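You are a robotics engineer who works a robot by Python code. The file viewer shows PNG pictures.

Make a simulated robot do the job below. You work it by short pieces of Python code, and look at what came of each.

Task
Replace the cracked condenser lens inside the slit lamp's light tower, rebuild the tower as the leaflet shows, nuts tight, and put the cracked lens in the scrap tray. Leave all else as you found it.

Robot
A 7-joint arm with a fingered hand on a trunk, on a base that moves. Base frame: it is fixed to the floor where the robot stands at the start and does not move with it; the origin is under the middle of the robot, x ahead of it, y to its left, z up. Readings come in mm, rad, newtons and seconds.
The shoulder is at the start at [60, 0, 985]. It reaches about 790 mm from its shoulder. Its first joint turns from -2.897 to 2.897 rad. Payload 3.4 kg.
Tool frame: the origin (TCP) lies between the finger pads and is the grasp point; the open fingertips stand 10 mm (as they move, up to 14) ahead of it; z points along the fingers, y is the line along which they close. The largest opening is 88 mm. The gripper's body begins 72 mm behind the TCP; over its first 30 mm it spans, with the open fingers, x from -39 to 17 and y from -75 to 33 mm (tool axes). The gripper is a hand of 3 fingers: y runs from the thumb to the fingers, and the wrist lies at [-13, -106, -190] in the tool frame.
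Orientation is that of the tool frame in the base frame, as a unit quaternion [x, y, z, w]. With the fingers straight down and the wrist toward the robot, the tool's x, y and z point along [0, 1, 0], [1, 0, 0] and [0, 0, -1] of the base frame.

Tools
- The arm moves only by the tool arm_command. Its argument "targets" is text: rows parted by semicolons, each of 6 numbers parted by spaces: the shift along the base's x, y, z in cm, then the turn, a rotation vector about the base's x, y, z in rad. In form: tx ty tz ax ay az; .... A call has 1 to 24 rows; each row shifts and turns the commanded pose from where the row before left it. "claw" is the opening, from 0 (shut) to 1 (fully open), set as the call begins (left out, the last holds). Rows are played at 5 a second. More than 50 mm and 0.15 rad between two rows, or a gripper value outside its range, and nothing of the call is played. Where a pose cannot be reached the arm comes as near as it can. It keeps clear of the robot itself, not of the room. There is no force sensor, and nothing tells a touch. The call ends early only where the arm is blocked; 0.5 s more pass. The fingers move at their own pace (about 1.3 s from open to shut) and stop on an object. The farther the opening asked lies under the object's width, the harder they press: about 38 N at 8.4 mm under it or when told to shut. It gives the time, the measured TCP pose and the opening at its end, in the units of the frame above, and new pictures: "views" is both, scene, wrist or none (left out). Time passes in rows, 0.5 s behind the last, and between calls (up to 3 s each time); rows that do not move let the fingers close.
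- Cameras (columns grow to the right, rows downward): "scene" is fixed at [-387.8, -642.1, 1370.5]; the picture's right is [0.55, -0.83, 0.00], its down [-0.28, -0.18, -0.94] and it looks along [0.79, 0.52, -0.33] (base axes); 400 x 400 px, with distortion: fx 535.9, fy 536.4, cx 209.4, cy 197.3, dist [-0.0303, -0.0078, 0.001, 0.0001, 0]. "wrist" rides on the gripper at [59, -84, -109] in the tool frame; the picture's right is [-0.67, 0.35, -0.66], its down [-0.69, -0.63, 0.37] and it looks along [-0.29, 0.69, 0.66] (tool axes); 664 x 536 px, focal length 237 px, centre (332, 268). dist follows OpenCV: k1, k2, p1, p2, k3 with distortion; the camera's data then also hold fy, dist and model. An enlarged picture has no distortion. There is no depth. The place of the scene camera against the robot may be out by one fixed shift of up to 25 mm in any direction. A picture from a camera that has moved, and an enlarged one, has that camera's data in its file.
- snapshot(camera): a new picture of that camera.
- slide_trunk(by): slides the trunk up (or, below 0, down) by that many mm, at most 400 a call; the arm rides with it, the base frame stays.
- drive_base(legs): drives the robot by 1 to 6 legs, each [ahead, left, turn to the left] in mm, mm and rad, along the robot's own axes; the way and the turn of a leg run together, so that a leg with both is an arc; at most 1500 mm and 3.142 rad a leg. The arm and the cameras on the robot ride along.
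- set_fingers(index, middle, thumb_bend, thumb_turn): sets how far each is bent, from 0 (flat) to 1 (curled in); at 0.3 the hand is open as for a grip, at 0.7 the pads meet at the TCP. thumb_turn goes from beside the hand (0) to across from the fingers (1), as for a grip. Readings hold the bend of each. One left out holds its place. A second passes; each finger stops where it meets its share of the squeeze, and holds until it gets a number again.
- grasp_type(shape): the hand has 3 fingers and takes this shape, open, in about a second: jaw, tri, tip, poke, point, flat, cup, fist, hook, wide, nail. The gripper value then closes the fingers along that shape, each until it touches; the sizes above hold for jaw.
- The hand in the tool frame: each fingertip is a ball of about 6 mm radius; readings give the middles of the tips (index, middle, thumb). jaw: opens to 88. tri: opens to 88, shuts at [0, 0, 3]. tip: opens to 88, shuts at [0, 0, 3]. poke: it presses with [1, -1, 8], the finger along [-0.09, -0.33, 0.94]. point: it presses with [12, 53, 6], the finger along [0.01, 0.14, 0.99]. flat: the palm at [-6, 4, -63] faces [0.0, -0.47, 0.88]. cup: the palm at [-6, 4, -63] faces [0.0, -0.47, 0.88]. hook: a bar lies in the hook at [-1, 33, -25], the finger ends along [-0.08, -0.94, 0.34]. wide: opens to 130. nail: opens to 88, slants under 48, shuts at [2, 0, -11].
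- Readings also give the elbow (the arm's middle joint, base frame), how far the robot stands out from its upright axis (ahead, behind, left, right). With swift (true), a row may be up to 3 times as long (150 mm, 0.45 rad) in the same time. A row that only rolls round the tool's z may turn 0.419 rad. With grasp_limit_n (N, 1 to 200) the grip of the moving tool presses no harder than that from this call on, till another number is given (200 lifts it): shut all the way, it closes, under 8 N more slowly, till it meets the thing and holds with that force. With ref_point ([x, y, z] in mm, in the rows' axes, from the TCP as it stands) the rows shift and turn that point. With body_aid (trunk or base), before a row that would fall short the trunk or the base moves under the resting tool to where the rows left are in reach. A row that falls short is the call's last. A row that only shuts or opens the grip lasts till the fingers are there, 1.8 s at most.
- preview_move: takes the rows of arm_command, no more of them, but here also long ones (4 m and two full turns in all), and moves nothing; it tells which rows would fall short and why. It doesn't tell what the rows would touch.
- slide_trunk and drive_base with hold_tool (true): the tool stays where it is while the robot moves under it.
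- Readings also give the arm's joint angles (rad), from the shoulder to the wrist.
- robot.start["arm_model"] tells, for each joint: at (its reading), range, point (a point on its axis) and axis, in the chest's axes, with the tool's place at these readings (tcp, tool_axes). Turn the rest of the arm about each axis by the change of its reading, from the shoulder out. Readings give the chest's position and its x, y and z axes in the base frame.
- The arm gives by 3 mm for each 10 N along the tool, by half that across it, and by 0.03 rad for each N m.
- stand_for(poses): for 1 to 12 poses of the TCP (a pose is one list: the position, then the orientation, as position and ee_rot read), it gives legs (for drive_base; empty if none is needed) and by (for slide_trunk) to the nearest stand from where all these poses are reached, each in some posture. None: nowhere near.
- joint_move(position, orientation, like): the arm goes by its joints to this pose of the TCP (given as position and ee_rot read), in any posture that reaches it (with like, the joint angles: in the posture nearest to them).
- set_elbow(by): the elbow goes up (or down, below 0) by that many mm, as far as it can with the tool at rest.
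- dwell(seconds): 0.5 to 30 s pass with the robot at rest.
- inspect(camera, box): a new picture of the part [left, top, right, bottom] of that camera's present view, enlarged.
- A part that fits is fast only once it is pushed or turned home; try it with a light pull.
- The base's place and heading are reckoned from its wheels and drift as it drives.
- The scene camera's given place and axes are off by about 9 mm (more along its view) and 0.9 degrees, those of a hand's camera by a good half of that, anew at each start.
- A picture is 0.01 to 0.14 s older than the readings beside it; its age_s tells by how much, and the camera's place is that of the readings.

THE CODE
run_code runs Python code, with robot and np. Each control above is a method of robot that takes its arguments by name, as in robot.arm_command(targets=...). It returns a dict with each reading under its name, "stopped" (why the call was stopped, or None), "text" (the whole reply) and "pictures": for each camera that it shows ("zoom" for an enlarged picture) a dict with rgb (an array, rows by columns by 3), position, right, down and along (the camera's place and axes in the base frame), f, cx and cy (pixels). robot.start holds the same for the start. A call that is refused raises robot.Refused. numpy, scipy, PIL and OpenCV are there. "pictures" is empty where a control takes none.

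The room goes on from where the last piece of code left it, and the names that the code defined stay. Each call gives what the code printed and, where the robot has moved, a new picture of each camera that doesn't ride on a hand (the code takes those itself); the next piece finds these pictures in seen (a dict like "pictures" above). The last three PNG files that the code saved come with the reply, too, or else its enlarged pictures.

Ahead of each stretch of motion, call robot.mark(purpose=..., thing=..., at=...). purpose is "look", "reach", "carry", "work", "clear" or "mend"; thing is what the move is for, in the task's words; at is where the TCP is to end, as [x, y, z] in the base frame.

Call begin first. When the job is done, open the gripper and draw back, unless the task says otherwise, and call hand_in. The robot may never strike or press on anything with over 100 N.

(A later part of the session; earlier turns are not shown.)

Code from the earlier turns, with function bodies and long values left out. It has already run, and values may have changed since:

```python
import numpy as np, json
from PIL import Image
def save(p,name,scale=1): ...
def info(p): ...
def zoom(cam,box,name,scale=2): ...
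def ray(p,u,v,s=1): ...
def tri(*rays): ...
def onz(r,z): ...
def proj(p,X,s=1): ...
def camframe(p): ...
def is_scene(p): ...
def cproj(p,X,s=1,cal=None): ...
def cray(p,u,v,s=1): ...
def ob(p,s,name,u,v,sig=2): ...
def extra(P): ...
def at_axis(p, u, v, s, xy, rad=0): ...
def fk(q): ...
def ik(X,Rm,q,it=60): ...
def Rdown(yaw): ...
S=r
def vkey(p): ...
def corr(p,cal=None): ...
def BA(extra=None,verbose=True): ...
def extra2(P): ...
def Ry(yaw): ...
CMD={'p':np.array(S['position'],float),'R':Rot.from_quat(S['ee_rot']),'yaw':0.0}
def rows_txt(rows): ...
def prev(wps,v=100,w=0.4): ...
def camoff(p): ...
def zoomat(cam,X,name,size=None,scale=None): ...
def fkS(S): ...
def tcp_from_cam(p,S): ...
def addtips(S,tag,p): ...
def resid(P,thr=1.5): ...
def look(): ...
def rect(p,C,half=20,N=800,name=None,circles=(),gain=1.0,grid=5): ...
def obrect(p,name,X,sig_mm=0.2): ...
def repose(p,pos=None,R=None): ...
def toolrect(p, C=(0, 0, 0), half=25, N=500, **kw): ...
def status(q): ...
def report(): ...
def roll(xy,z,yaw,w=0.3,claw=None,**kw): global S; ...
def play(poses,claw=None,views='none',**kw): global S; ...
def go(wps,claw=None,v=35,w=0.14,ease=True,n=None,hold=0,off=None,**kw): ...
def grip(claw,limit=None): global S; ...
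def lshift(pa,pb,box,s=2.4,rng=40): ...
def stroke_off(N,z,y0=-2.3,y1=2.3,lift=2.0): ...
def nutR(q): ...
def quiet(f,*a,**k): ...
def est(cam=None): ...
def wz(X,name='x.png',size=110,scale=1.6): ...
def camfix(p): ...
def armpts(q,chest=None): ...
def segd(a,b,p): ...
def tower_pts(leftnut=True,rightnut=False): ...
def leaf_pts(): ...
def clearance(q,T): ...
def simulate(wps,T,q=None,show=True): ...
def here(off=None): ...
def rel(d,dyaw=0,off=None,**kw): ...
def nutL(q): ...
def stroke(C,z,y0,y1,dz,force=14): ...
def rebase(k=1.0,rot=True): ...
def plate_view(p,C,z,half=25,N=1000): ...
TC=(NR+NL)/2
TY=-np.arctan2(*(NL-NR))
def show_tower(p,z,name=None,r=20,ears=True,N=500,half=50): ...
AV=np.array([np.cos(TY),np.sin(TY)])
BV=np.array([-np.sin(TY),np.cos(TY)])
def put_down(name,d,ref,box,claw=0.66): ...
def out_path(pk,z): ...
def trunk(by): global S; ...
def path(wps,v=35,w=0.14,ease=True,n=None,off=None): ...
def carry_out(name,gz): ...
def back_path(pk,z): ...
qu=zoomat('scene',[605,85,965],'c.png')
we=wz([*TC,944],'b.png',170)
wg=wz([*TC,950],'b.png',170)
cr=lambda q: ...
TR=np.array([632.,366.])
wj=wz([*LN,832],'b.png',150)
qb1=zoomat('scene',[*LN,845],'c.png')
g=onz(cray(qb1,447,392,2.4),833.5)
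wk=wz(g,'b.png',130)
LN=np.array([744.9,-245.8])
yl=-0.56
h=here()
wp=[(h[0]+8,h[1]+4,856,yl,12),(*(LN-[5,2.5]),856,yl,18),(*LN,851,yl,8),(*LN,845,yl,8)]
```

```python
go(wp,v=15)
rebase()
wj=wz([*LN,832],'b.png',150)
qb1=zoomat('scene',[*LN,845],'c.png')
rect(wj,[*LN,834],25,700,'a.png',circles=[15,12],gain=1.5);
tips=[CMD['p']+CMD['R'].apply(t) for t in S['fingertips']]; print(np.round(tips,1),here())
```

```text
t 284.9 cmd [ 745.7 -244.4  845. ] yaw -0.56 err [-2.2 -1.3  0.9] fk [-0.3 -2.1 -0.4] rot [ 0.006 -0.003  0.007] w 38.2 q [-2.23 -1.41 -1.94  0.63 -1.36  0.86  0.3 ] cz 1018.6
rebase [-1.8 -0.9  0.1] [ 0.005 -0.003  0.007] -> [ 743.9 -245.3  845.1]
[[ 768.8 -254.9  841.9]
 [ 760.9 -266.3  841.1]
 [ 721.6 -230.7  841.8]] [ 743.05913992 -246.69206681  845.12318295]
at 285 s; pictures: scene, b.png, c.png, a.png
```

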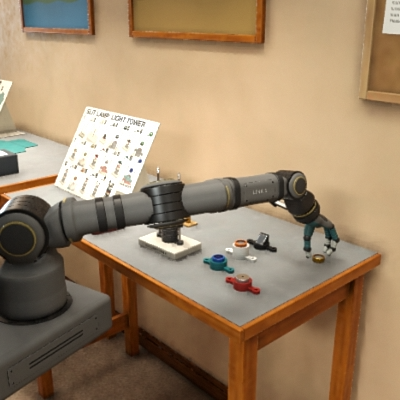

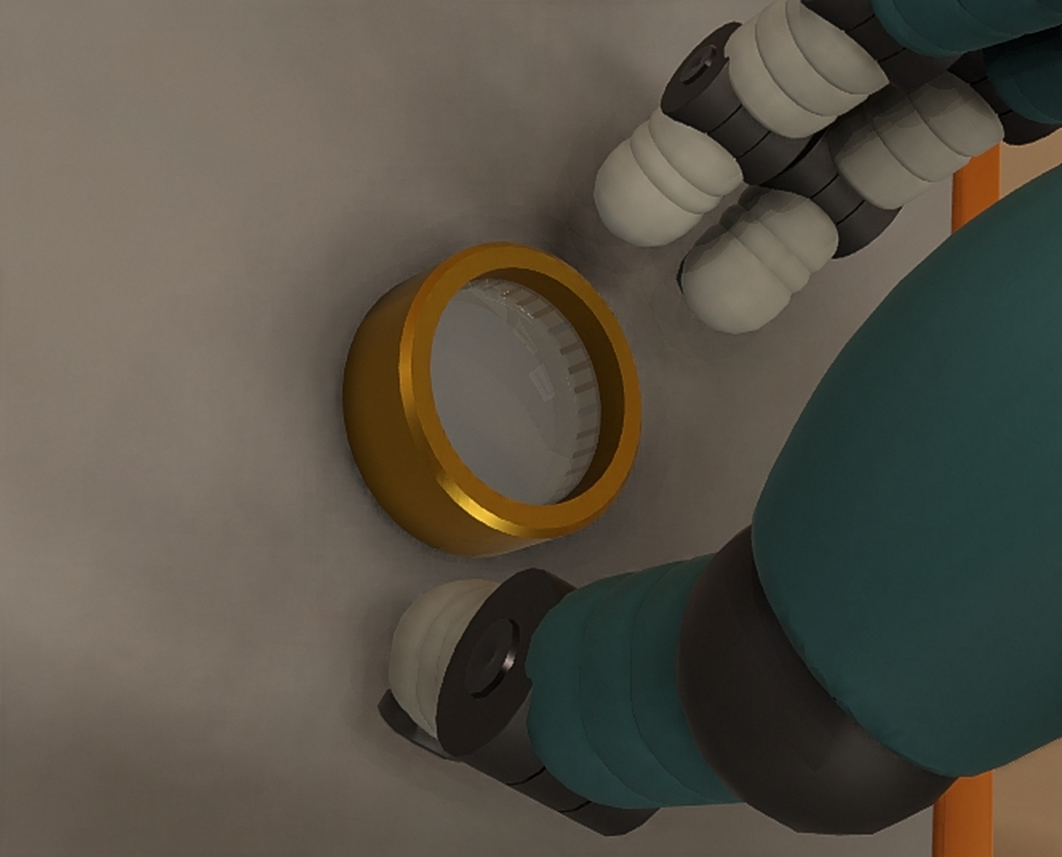

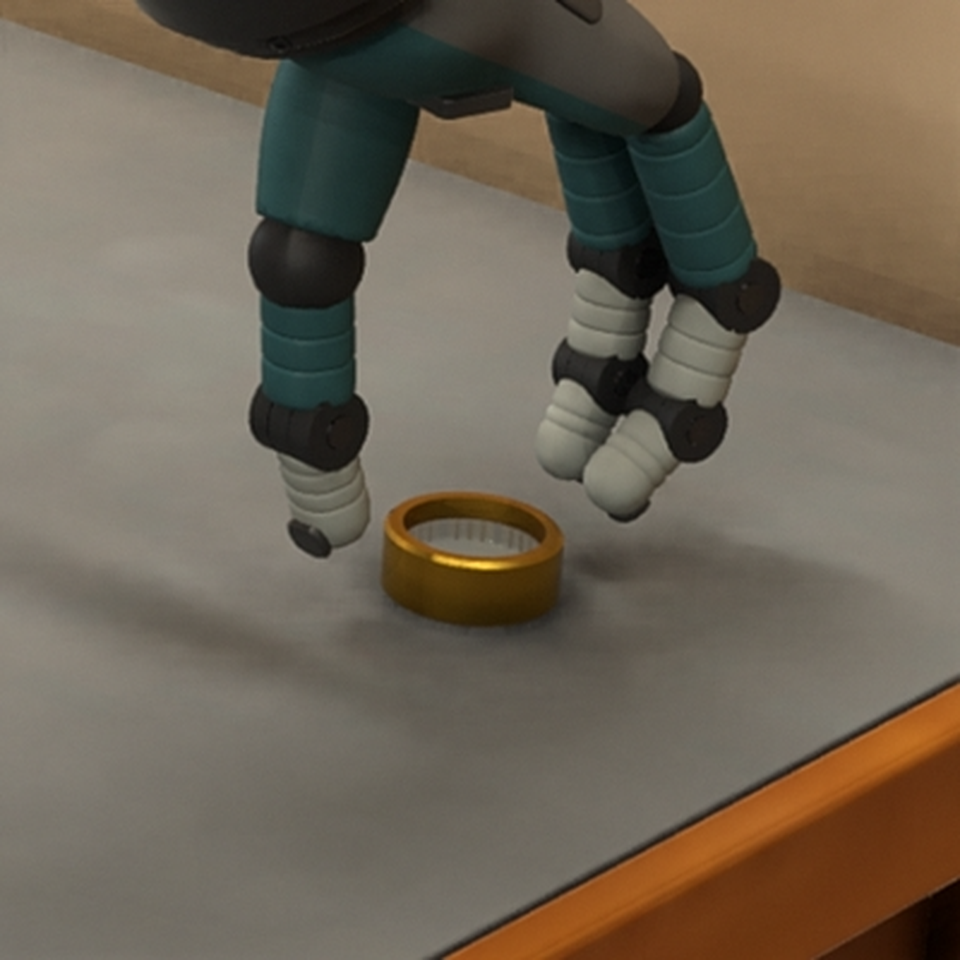

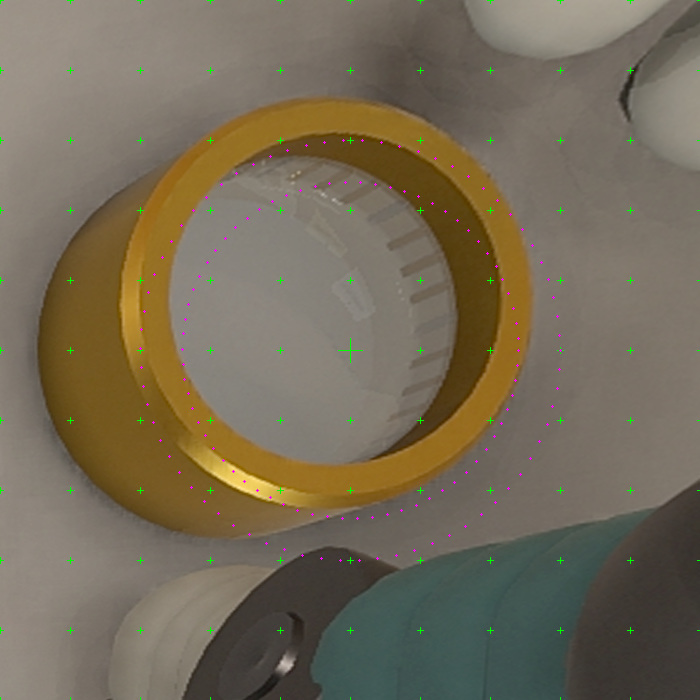

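```python
print('lens by scene',onz(cray(qb1,474,526,2.4),834), 'tri',tri(cray(qb1,474,526,2.4),cray(wj,*cproj(wj,[LN[0]+3.64,LN[1]+1.0,834]))))
for n,t,uv in zip('imt',tips,[(568,447),(617,481),(332,510)]): print(n,t.round(1),at_axis(qb1,*uv,2.4,t[:2]))
cam=robot.snapshot(camera='wrist')['pictures']['wrist']; print(S['position'],fkS(S),tcp_from_cam(cam,S).round(1),S['ee_rot'],S['chest position'],S['chest axes'])
```

```text
lens by scene [ 748.6 -243.6  834. ] tri (array([ 748.1, -244. ,  834.5]), [0.3, 0.3])
i [ 768.8 -254.9  841.9] (array([ 767.8, -252.1,  843.4]), 3.0)
m [ 760.9 -266.3  841.1] (array([ 760.1, -263.8,  843. ]), 2.7)
t [ 721.6 -230.7  841.8] (array([ 720.9, -228.9,  843.9]), 1.9)
[743.5, -245.7, 845.9] [ 745.4 -246.5  844.6] [ 743.3 -243.6  845.3] [0.873, 0.487, 0.003, -0.002] [119.9, 113.0, 1018.6] [[1.0, 0.0005, 0.0001], [-0.0005, 1.0, 0.0002], [-0.0001, -0.0002, 1.0]]
at 285 s; pictures: none, as the robot has not moved
```

```python
qb2=zoomat('scene',[*LN,845],'x.png'); print('still?',lshift(qb1,qb2,(375,485,575,635)))
LN=np.array([749.2,-246.3])
go([(*LN,843,yl,5),(*LN,833.3,yl,4)],ease=False)
rebase()
wj=wz([*LN,832],'b.png',150)
qb3=zoomat('scene',[744.9,-245.8,845],'c.png'); print('lens',lshift(qb1,qb3,(410,485,540,635)))
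Image.fromarray(np.hstack([toolrect(wj,(0,0,-1),25,600,circles=[12],gain=1.5),toolrect(we,(0,0,-1),25,600,circles=[12],gain=1.5)])).save('a.png')
```

```text
still? [ 0. -0.  1.]
t 286.0 cmd [ 750.  -244.9  833.3] yaw -0.56 err [-0.7  0.3  0.9] fk [ 0.7 -0.9  0.9] rot [ 0.004 -0.003 -0.   ] w 38.2 q [-2.27 -1.45 -1.94  0.56 -1.36  0.86  0.29] cz 1018.6
rebase [-0.7 -0.   0.9] [ 0.004 -0.002 -0.003] -> [ 749.4 -244.9  834.2]
lens [ 0.   -0.    0.99]
at 286 s; pictures: scene, b.png, c.png, a.png
```

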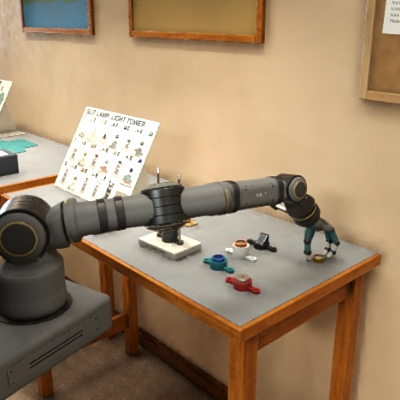

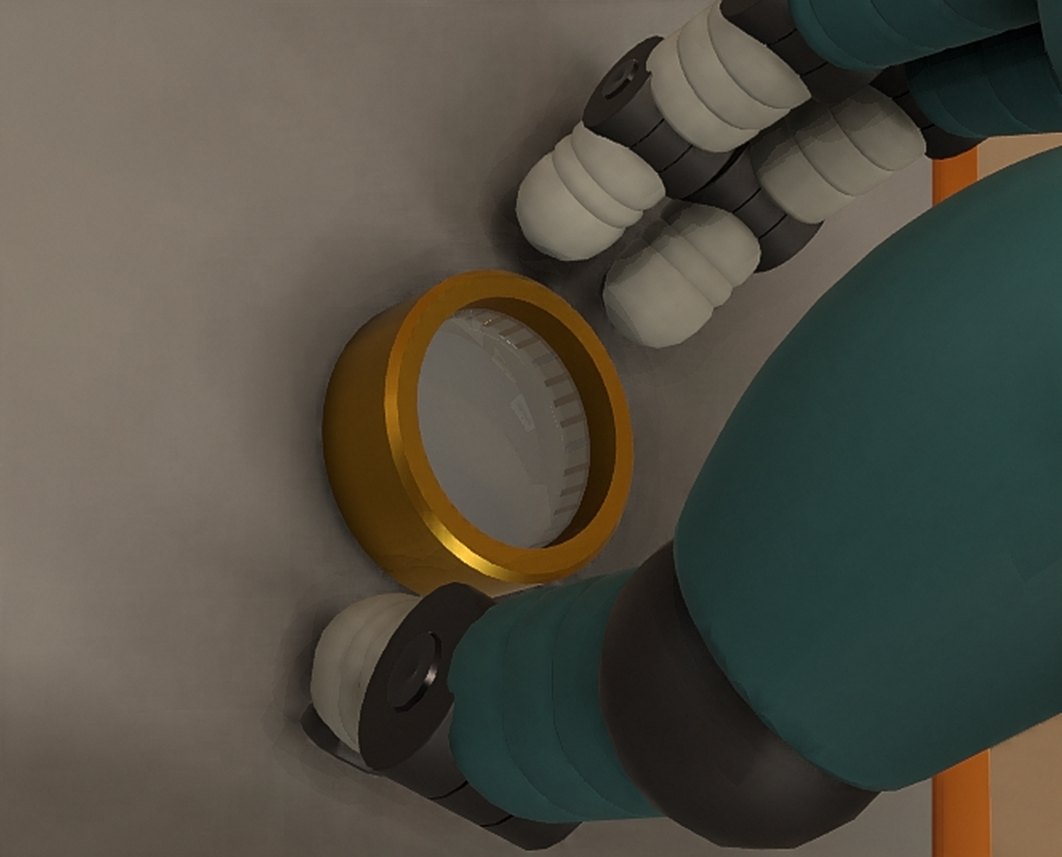

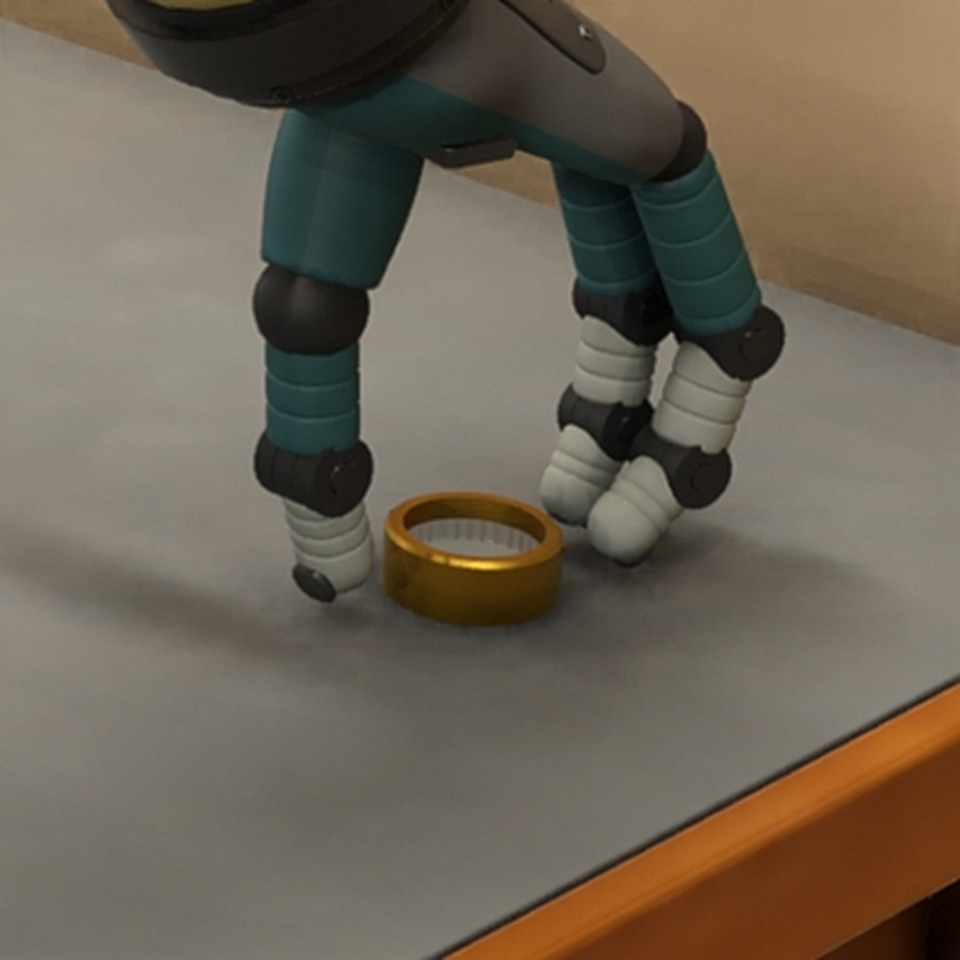

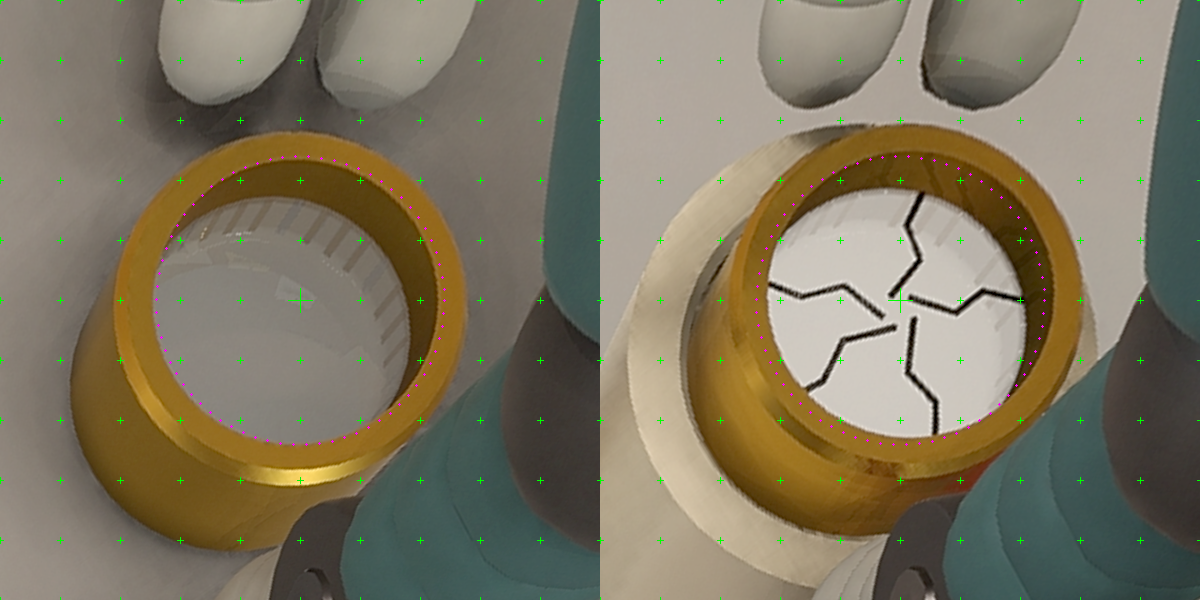

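```python
h=here()
go([(h[0]+0.55,h[1]+0.8,h[2]-0.9,yl)],n=1,hold=1,claw=0.0,grasp_limit_n=7)
grip(0.0,7)
robot.mark(purpose='carry',thing='new lens to the cream ring',at=[*TC,946])
rel([-2,1,16],v=6,ease=False)
rebase()
wl=wz([*LN,848],'b.png',150)
qb4=zoomat('scene',[744.9,-245.8,845],'c.png')
Image.fromarray(np.hstack([toolrect(wl,(0,0,-1),25,600,circles=[12],gain=1.5),toolrect(wg,(0,0,-1),25,600,circles=[12],gain=1.5)])).save('a.png')
```

```text
t 287.0 cmd [ 749.9 -244.1  833.3] yaw -0.56 err [1.  0.3 0.5] fk [ 2.4 -0.6  1.2] rot [-0.007  0.001 -0.003] w 23.0 q [-2.28 -1.44 -1.95  0.57 -1.37  0.85  0.3 ] cz 1018.6
t 287.4 cmd [ 749.9 -244.1  833.3] yaw -0.56 err [1.  0.3 0.3] fk [ 1.4 -1.5 -0.1] rot [-0.007  0.001 -0.003] w 23.9 q [-2.27 -1.44 -1.95  0.57 -1.37  0.85  0.3 ] cz 1018.6
   tips [[4.7, 17.5, 2.9], [-8.8, 18.5, 4.1], [0.3, -17.9, 1.9]]
t 288.4 cmd [ 747.9 -243.1  849.3] yaw -0.56 err [ 0.2  0.3 -0.3] fk [ 2.   0.6 -0.8] rot [-0.007  0.001 -0.003] w 22.2 q [-2.25 -1.41 -1.95  0.62 -1.37  0.87  0.32] cz 1018.6
rebase [ 0.6  1.  -0.5] [-0.009  0.001 -0.003] -> [ 748.5 -242.2  848.8]
at 288 s; pictures: scene, b.png, c.png, a.png
```

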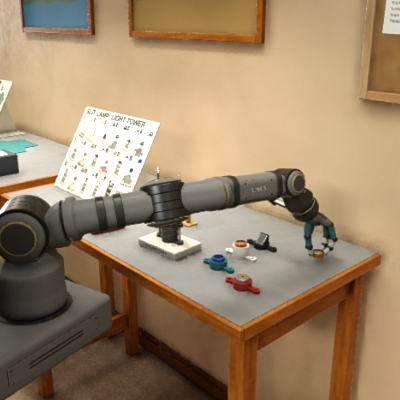

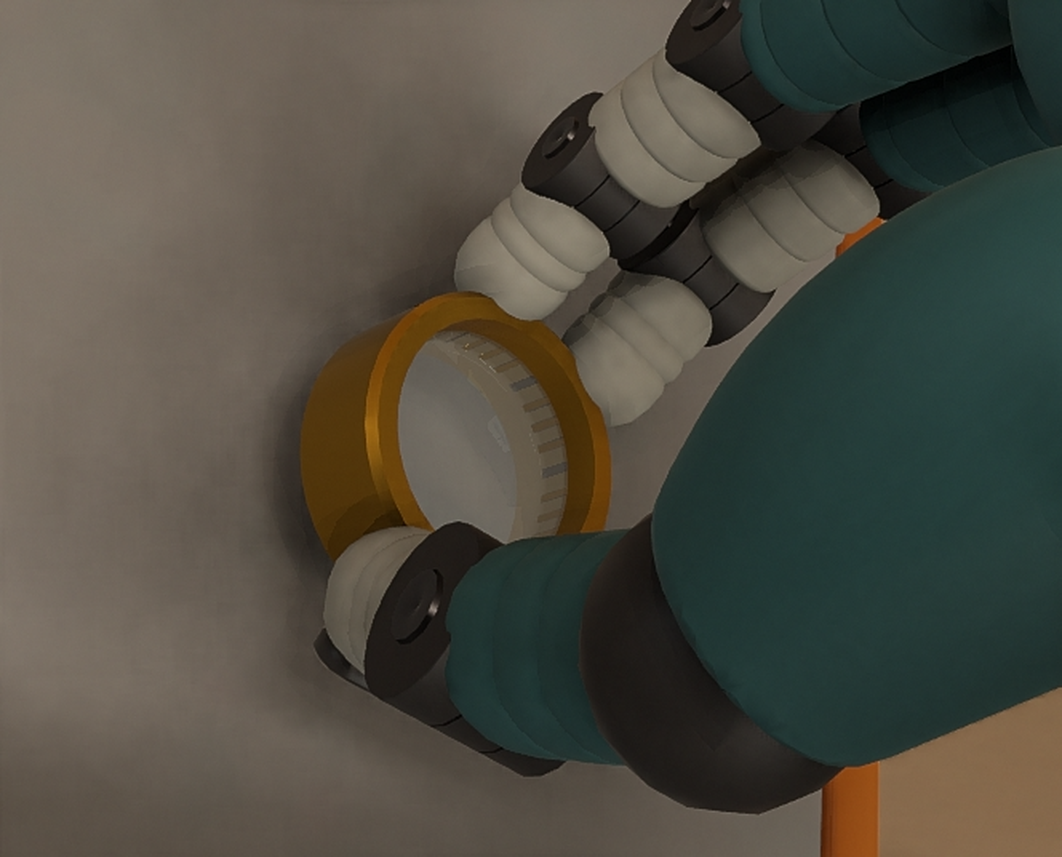

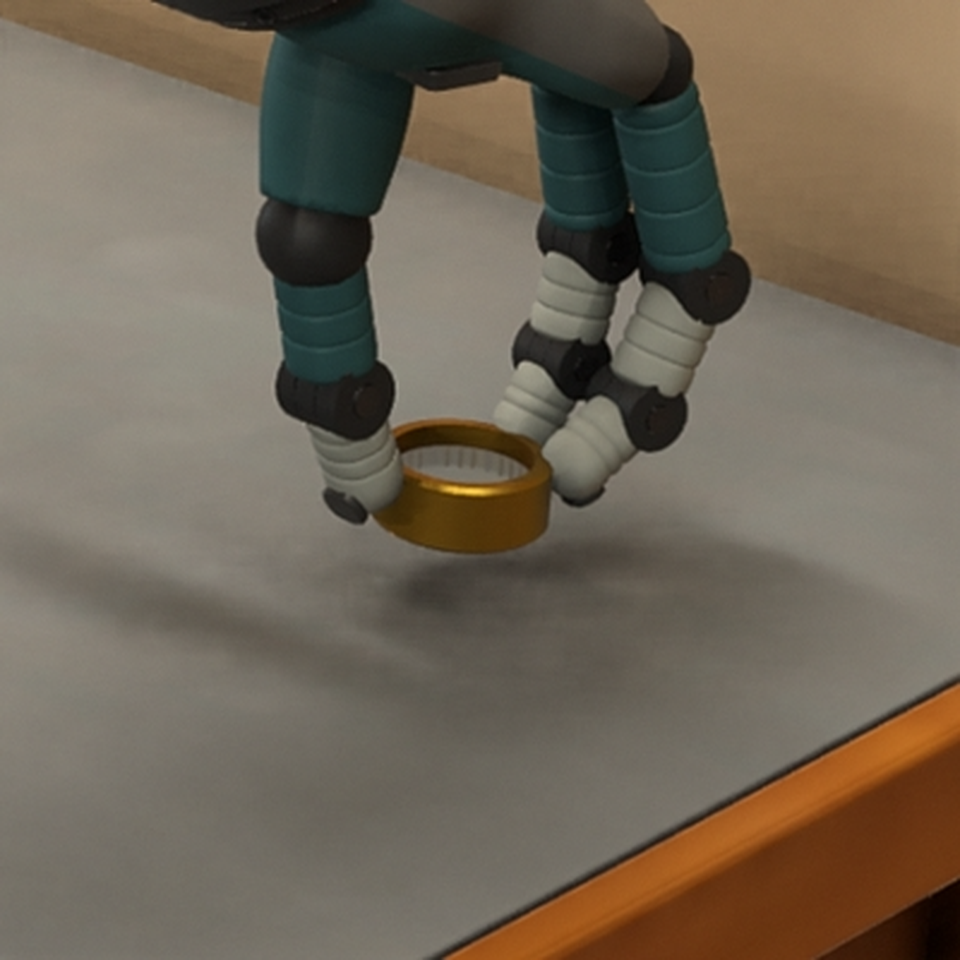

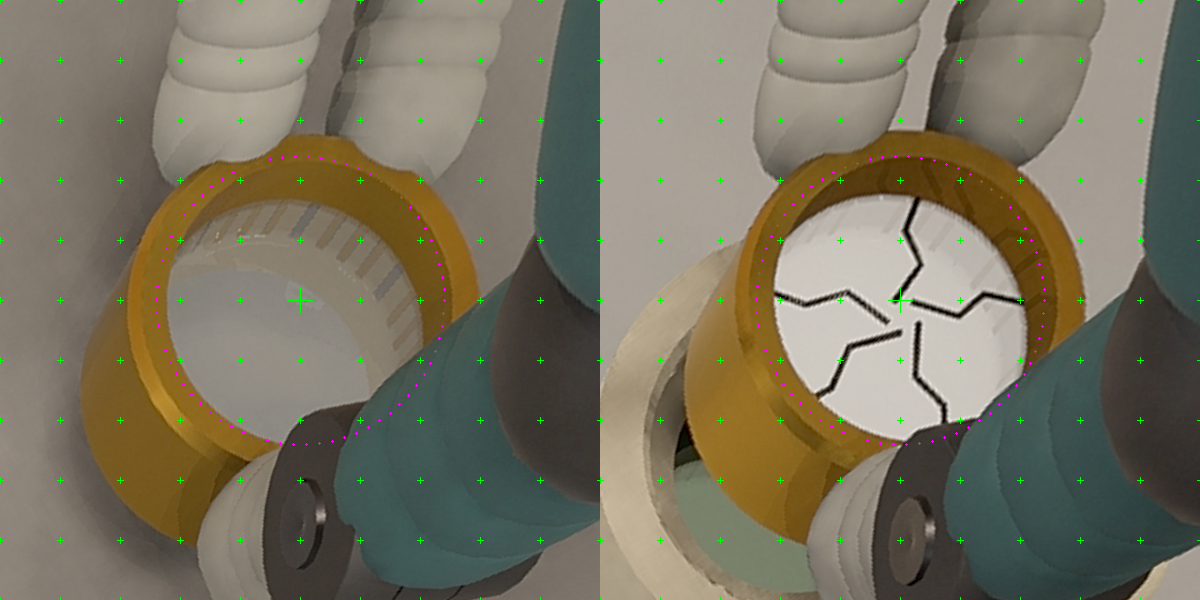

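```python
go([(715,-212,880,-0.48)],v=12)
rebase()
wm=wz(CMD['p'],'b.png',150)
Image.fromarray(np.hstack([toolrect(wl,(0,0,-1),25,600,circles=[12],gain=1.5),toolrect(wm,(0,0,-1),25,600,circles=[12],gain=1.5)])).save('a.png')
zoomat('scene',CMD['p'],'c.png');
```

```text
t 290.0 cmd [ 715.7 -210.6  880. ] yaw -0.48 err [-1.3 -1.5  0.8] fk [ 1.2 -1.5  1. ] rot [0.006 0.001 0.003] w 22.2 q [-2.01 -1.23 -1.92  1.08 -1.36  0.85  0.44] cz 1018.6
rebase [-0.7 -1.1  0.9] [0.005 0.002 0.002] -> [ 715.1 -211.7  880.9]
at 290 s; pictures: scene, b.png, a.png, c.png
```

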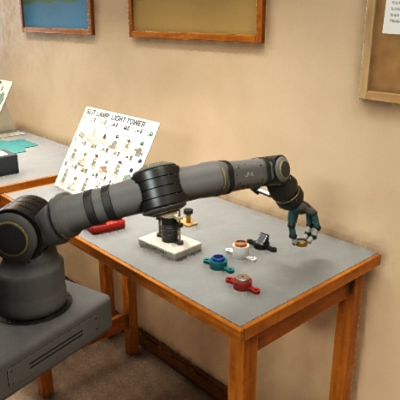

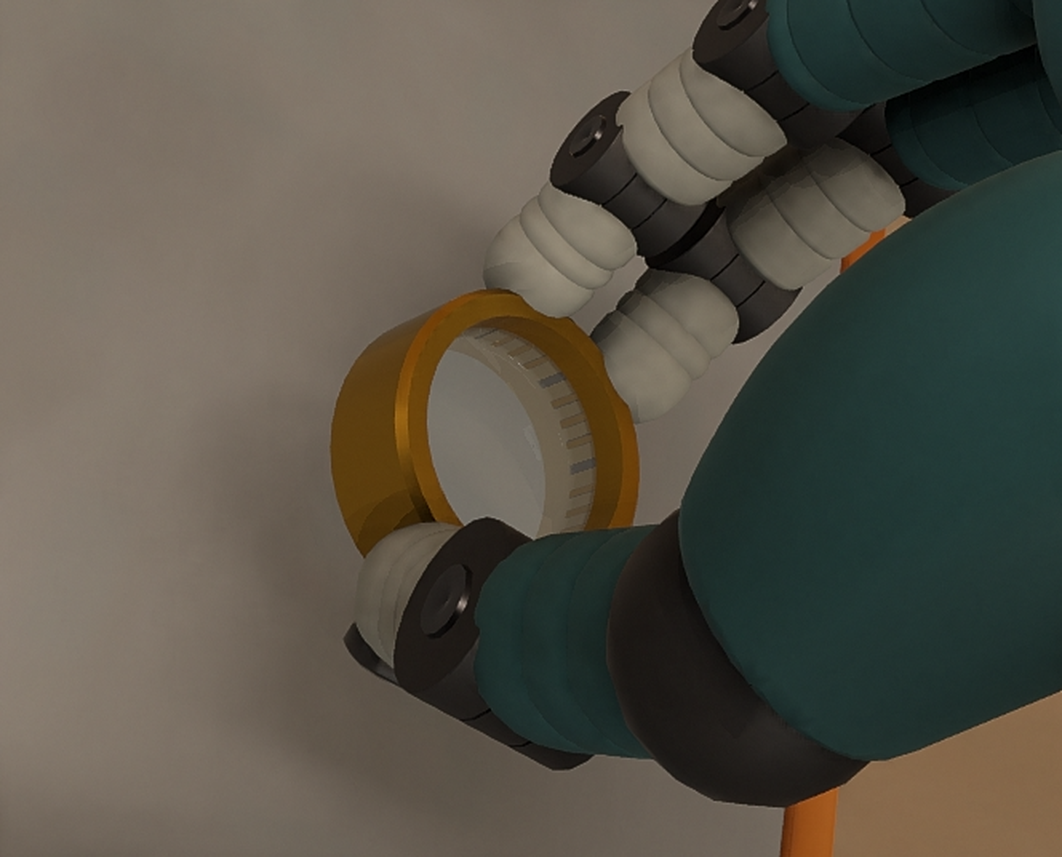

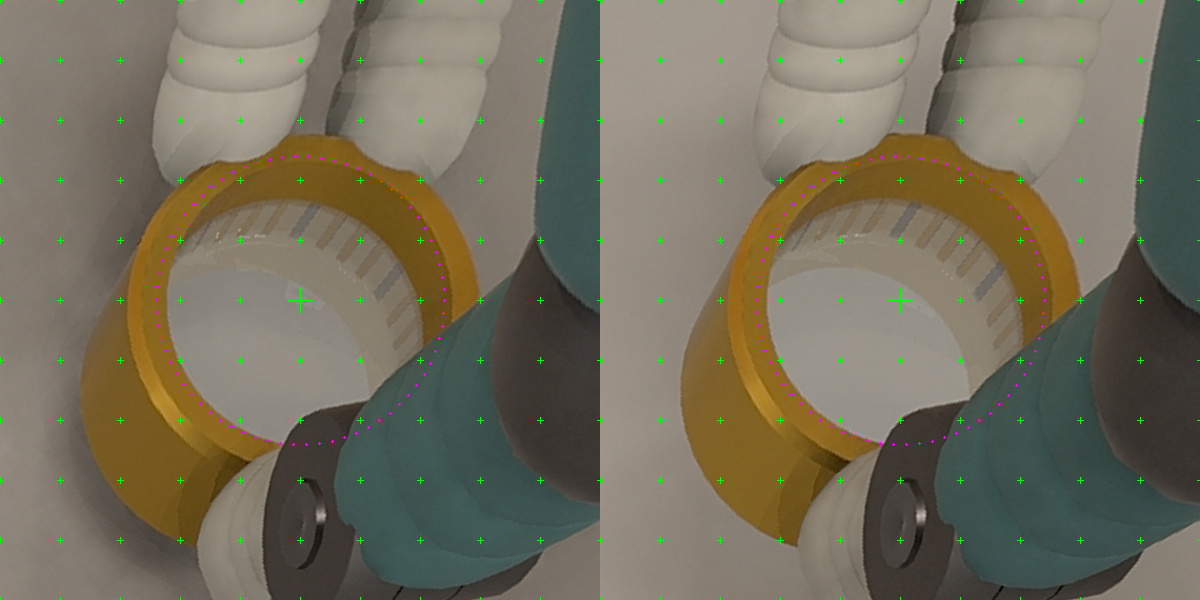

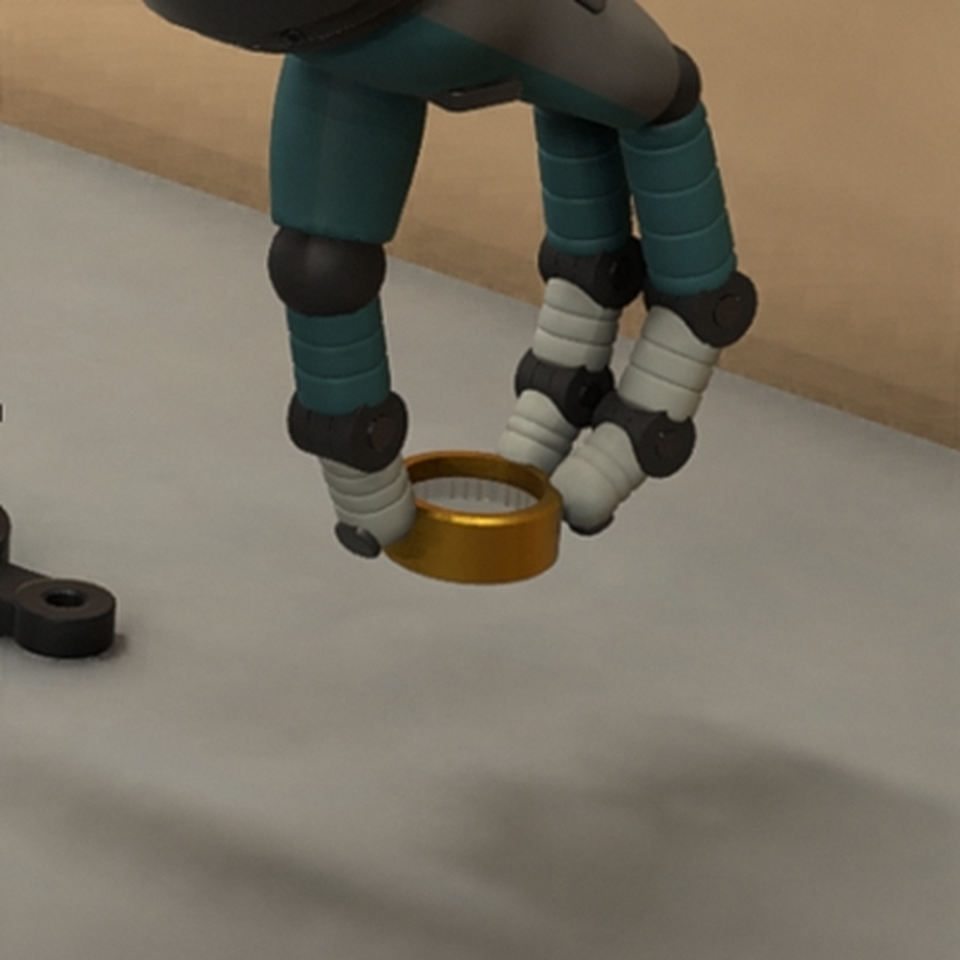

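```python
LOFF=np.array([-0.9,-0.2,0])
TCl=TC+[-0.6,0.0]
wp=[(660,-120,985,-0.33),(*(TC+AV*10-BV*90),1054,TY),(*(TCl-BV*10),1056,TY,24),(*TCl,1044,TY,16),(*TCl,975,TY,20),(*TCl,956,TY,10)]
simulate(wp,tower_pts(False))
go(wp,v=28,off=LOFF)
rebase()
wn=wz([*TC,945],'b.png',160)
qc1=zoomat('scene',[605,85,965],'c.png')
zl=CMD['p'][2]-1.2
Image.fromarray(np.hstack([rect(wn,[*TC,zl],25,600,circles=[12],gain=1.5),rect(wn,[*TC,937.4],25,600,circles=[20.7,16.6],gain=1.5)])).save('a.png')
print(here(LOFF)-[*TC,0])
```

```text
{'fore': 103, 'wrist': 87, 'hand': 14, 'cam': 32} end elbow [ 237.  -11. 1244.] [-1.75 -0.54 -1.51  2.09 -1.21  0.74  1.07]
t 295.0 cmd [611.4 107.5 956. ] yaw -0.19 err [-0.9  1.5 -0.3] fk [-0.2  1.3 -0.2] rot [-0.002 -0.001  0.002] w 22.1 q [-1.74 -0.5  -1.52  2.08 -1.17  0.71  1.05] cz 1016.6
rebase [-1.1  1.7 -0.6] [-0.004 -0.002  0.001] -> [610.4 109.2 955.4]
[ -1.6637306    1.70338393 955.41434069]
at 295 s; pictures: scene, b.png, c.png, a.png
```

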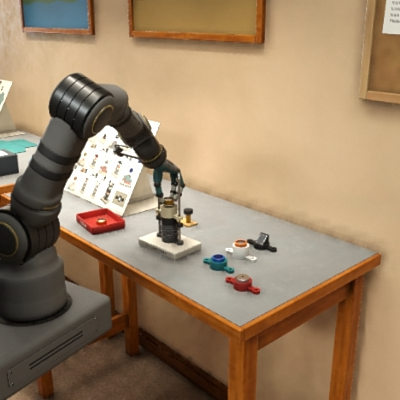

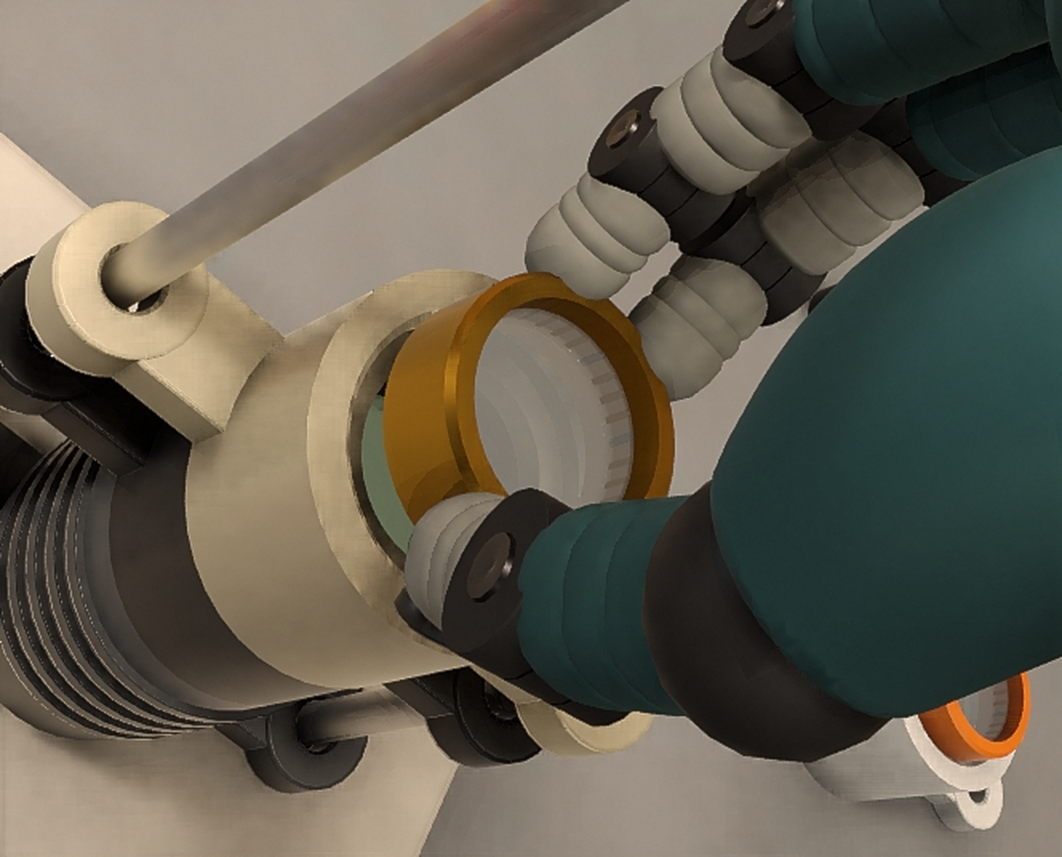

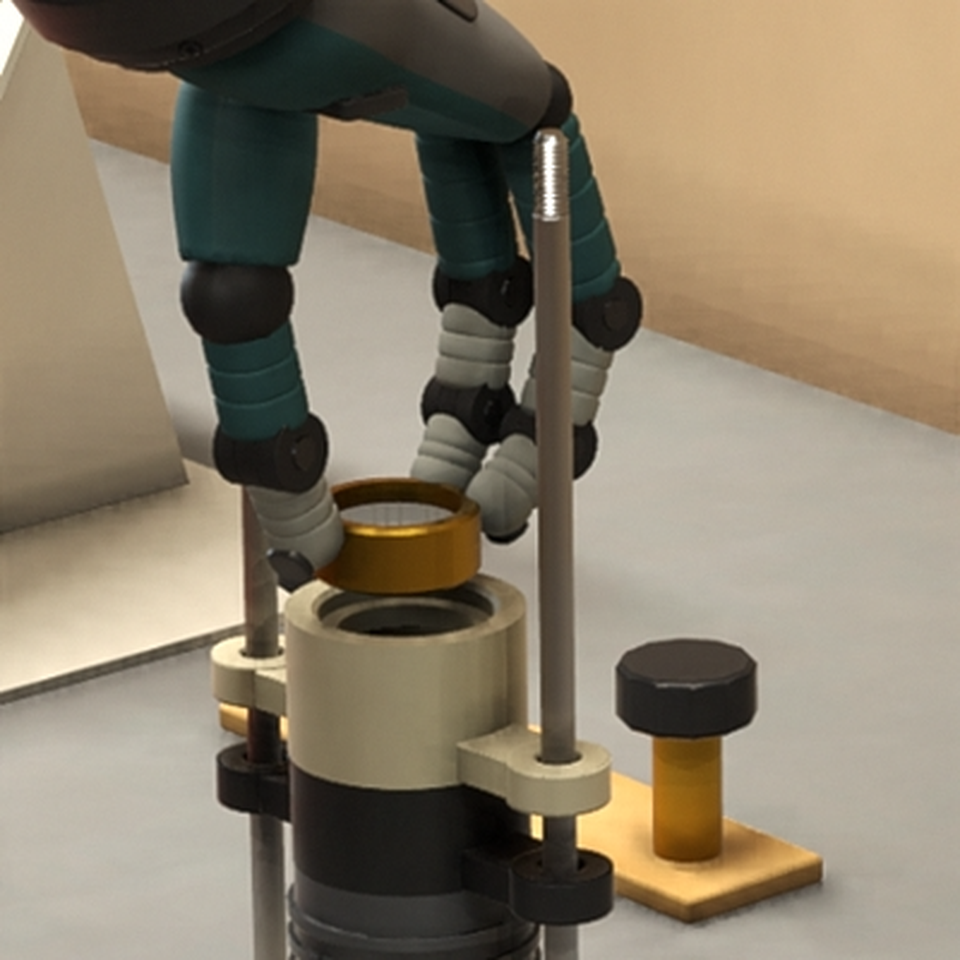

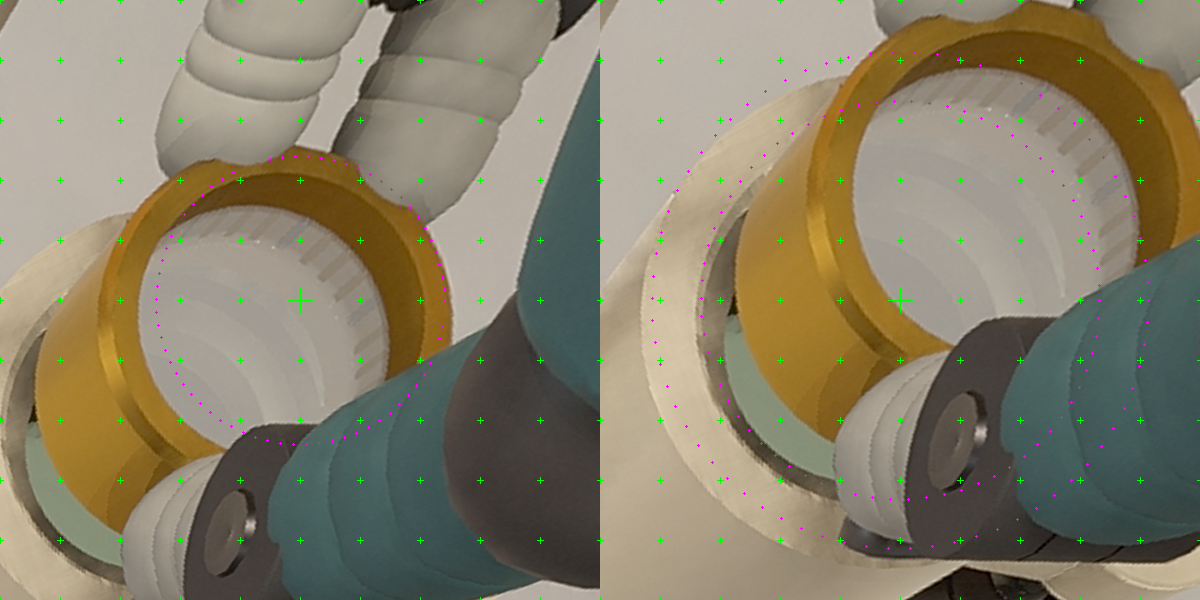

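```python
def wray(p,X): return cray(p,*cproj(p,X))
H=tri(cray(qc1,394.5,503,2.4),wray(wn,[TC[0]-1.3,TC[1]+1.55,zl])); T=tri(cray(qc1,405.5,608,2.4),wray(wn,[TC[0]-1.45,TC[1]+0.9,937.4])); print(H,T)
d=T[0]-H[0]; print(d)
h=here(LOFF)
go([(h[0]+d[0],h[1]+d[1],h[2]-3,TY,3),(h[0]+d[0],h[1]+d[1],h[2]-5.5,TY,3)],ease=False,off=LOFF)
rebase()
wo=wz([*TC,945],'b.png',160)
qc2=zoomat('scene',[605,85,965],'x.png')
Image.fromarray(qc2['rgb']).crop((85,180,255,300)).resize((1190,840),Image.BICUBIC).save('c.png')
zl=CMD['p'][2]+0.3
Image.fromarray(np.hstack([rect(wo,[*TC,zl],25,600,circles=[12],gain=1.5),rect(wo,[*TC,937.4],25,600,circles=[20.7,16.6],gain=1.5)])).save('a.png')
```

```text
(array([610.4, 108.3, 955.1]), [0.6, 0.6]) (array([611.1, 106.7, 936.3]), [0.3, 0.3])
[  0.7  -1.6 -18.8]
t 295.7 cmd [611.1 107.6 949.9] yaw -0.19 err [ 1.  -0.   0.3] fk [1.4 1.2 0.3] rot [0.005 0.004 0.002] w 22.1 q [-1.77 -0.51 -1.55  2.08 -1.17  0.7   1.06] cz 1016.6
rebase [ 0.4  1.2 -0.1] [0.003 0.004 0.002] -> [611.5 108.8 949.8]
at 296 s; pictures: scene, x.png, c.png, a.png
```

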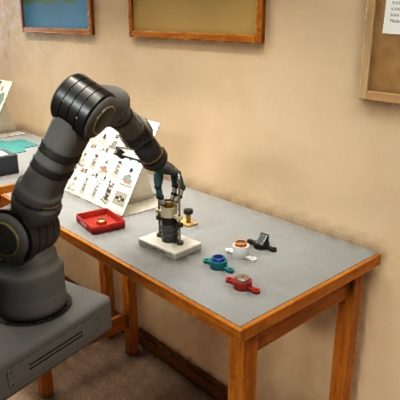

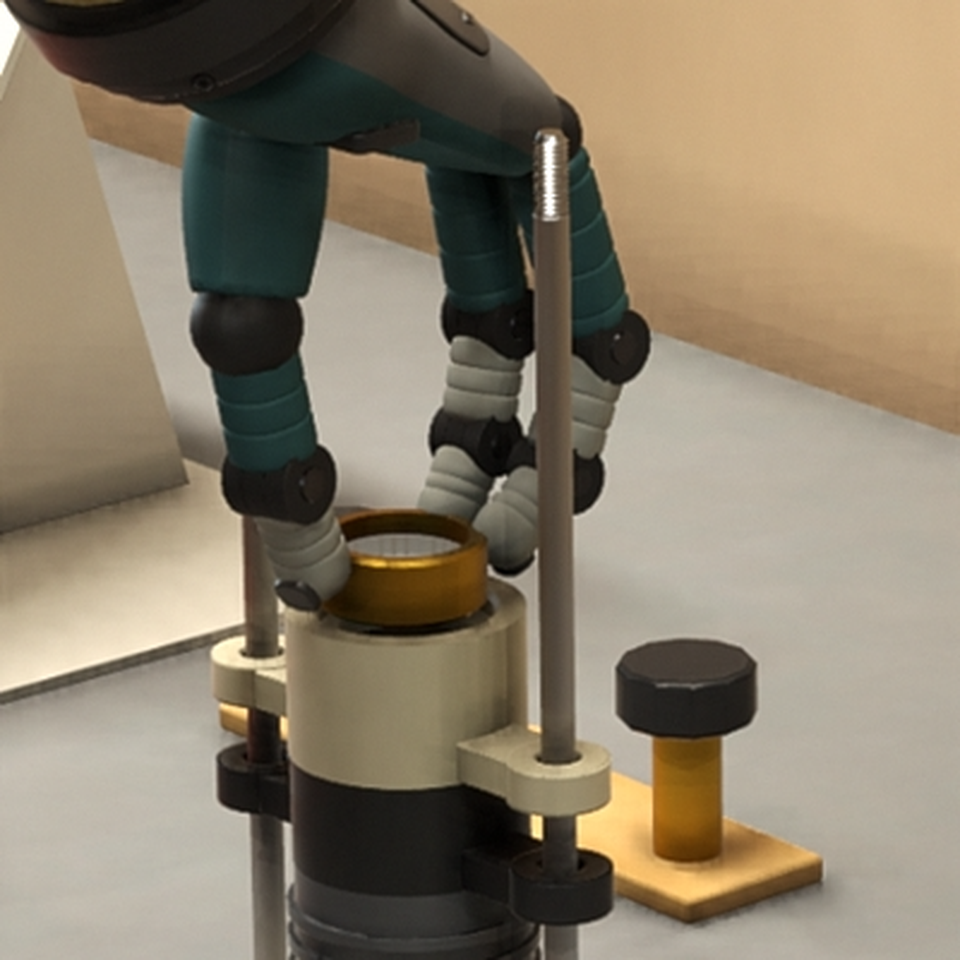

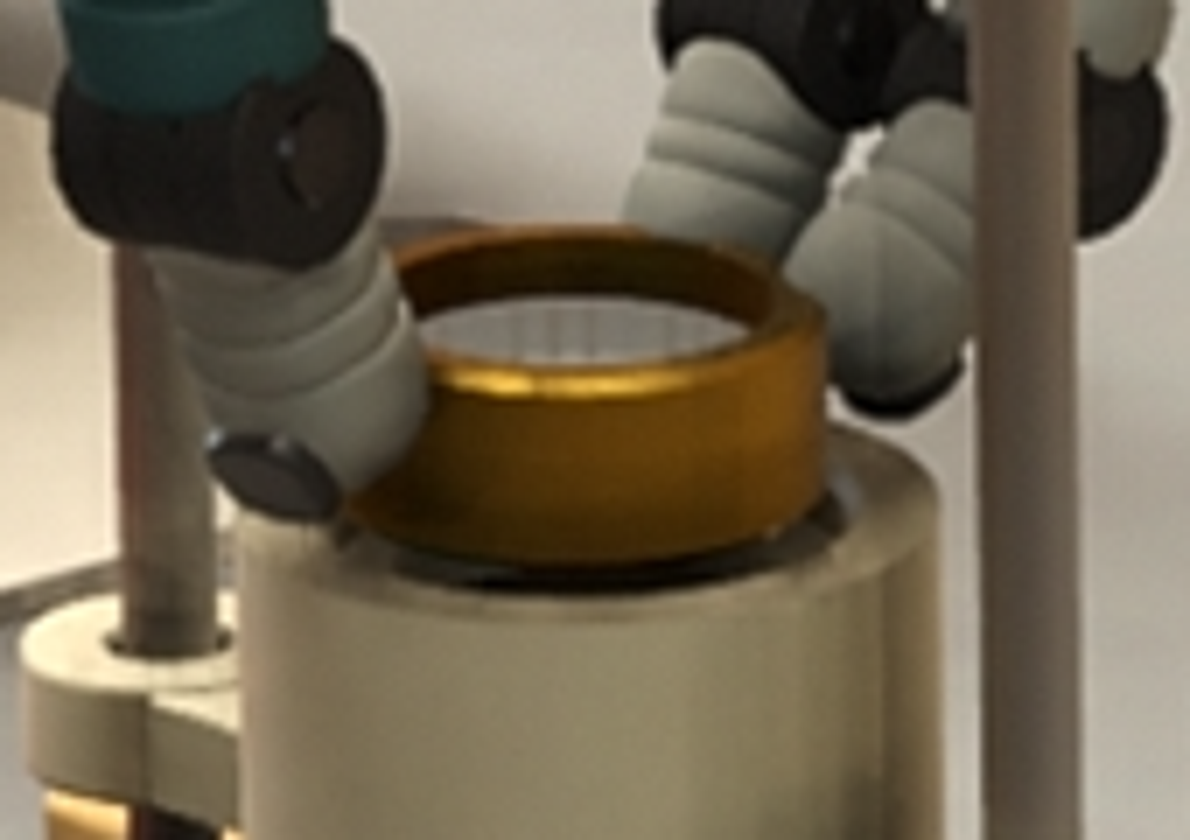

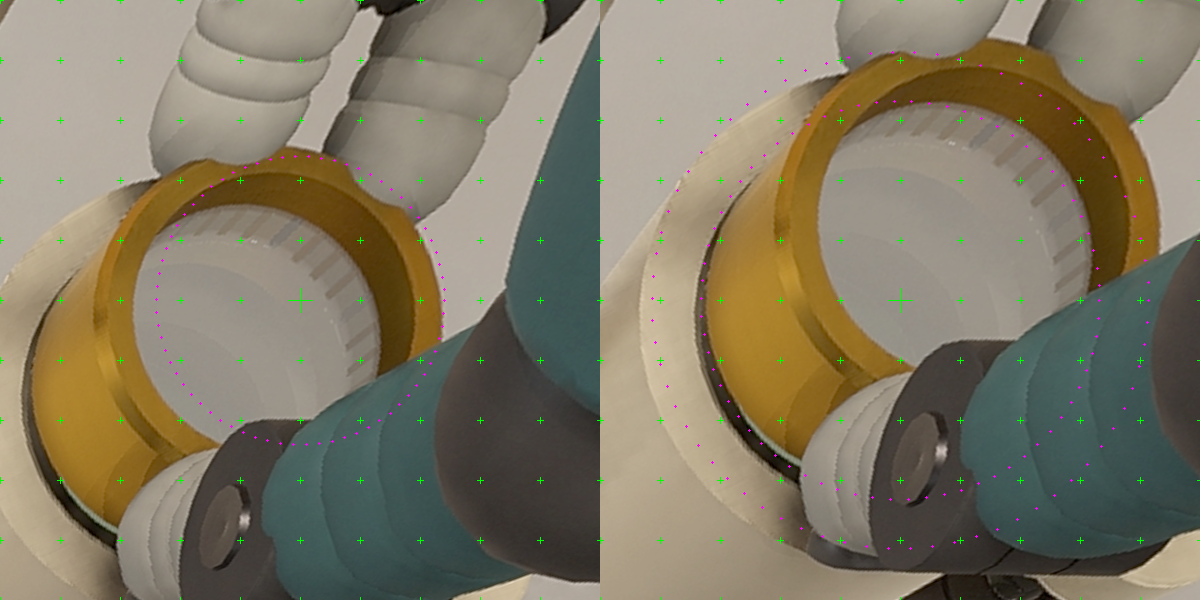

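```python
h=here(LOFF)
go([(h[0],h[1]-1.1,h[2]-0.8,TY,2),(h[0],h[1]-1.1,h[2]-4.9,TY,2)],ease=False,off=LOFF)
qc3=zoomat('scene',[605,85,965],'x.png')
print('lens vs old seated',lshift(qu,qc3,(360,575,500,640),rng=15),'cream',lshift(qu,qc3,(470,730,615,820),rng=10))
Image.fromarray(qc3['rgb']).crop((85,180,255,300)).resize((1190,840),Image.BICUBIC).save('c.png')
wo=wz([*TC,945],'b.png',160)
```

```text
t 297.4 cmd [611.5 107.7 944.9] yaw -0.19 err [ 0.8 -1.9  0.9] fk [ 1.  -2.4  0.2] rot [-0.004 -0.001  0.001] w 21.3 q [-1.78 -0.52 -1.57  2.09 -1.21  0.7   1.08] cz 1016.4
lens vs old seated [0.76 0.49 0.84] cream [0.19 0.1  0.99]
at 297 s; pictures: scene, x.png, c.png, b.png
```

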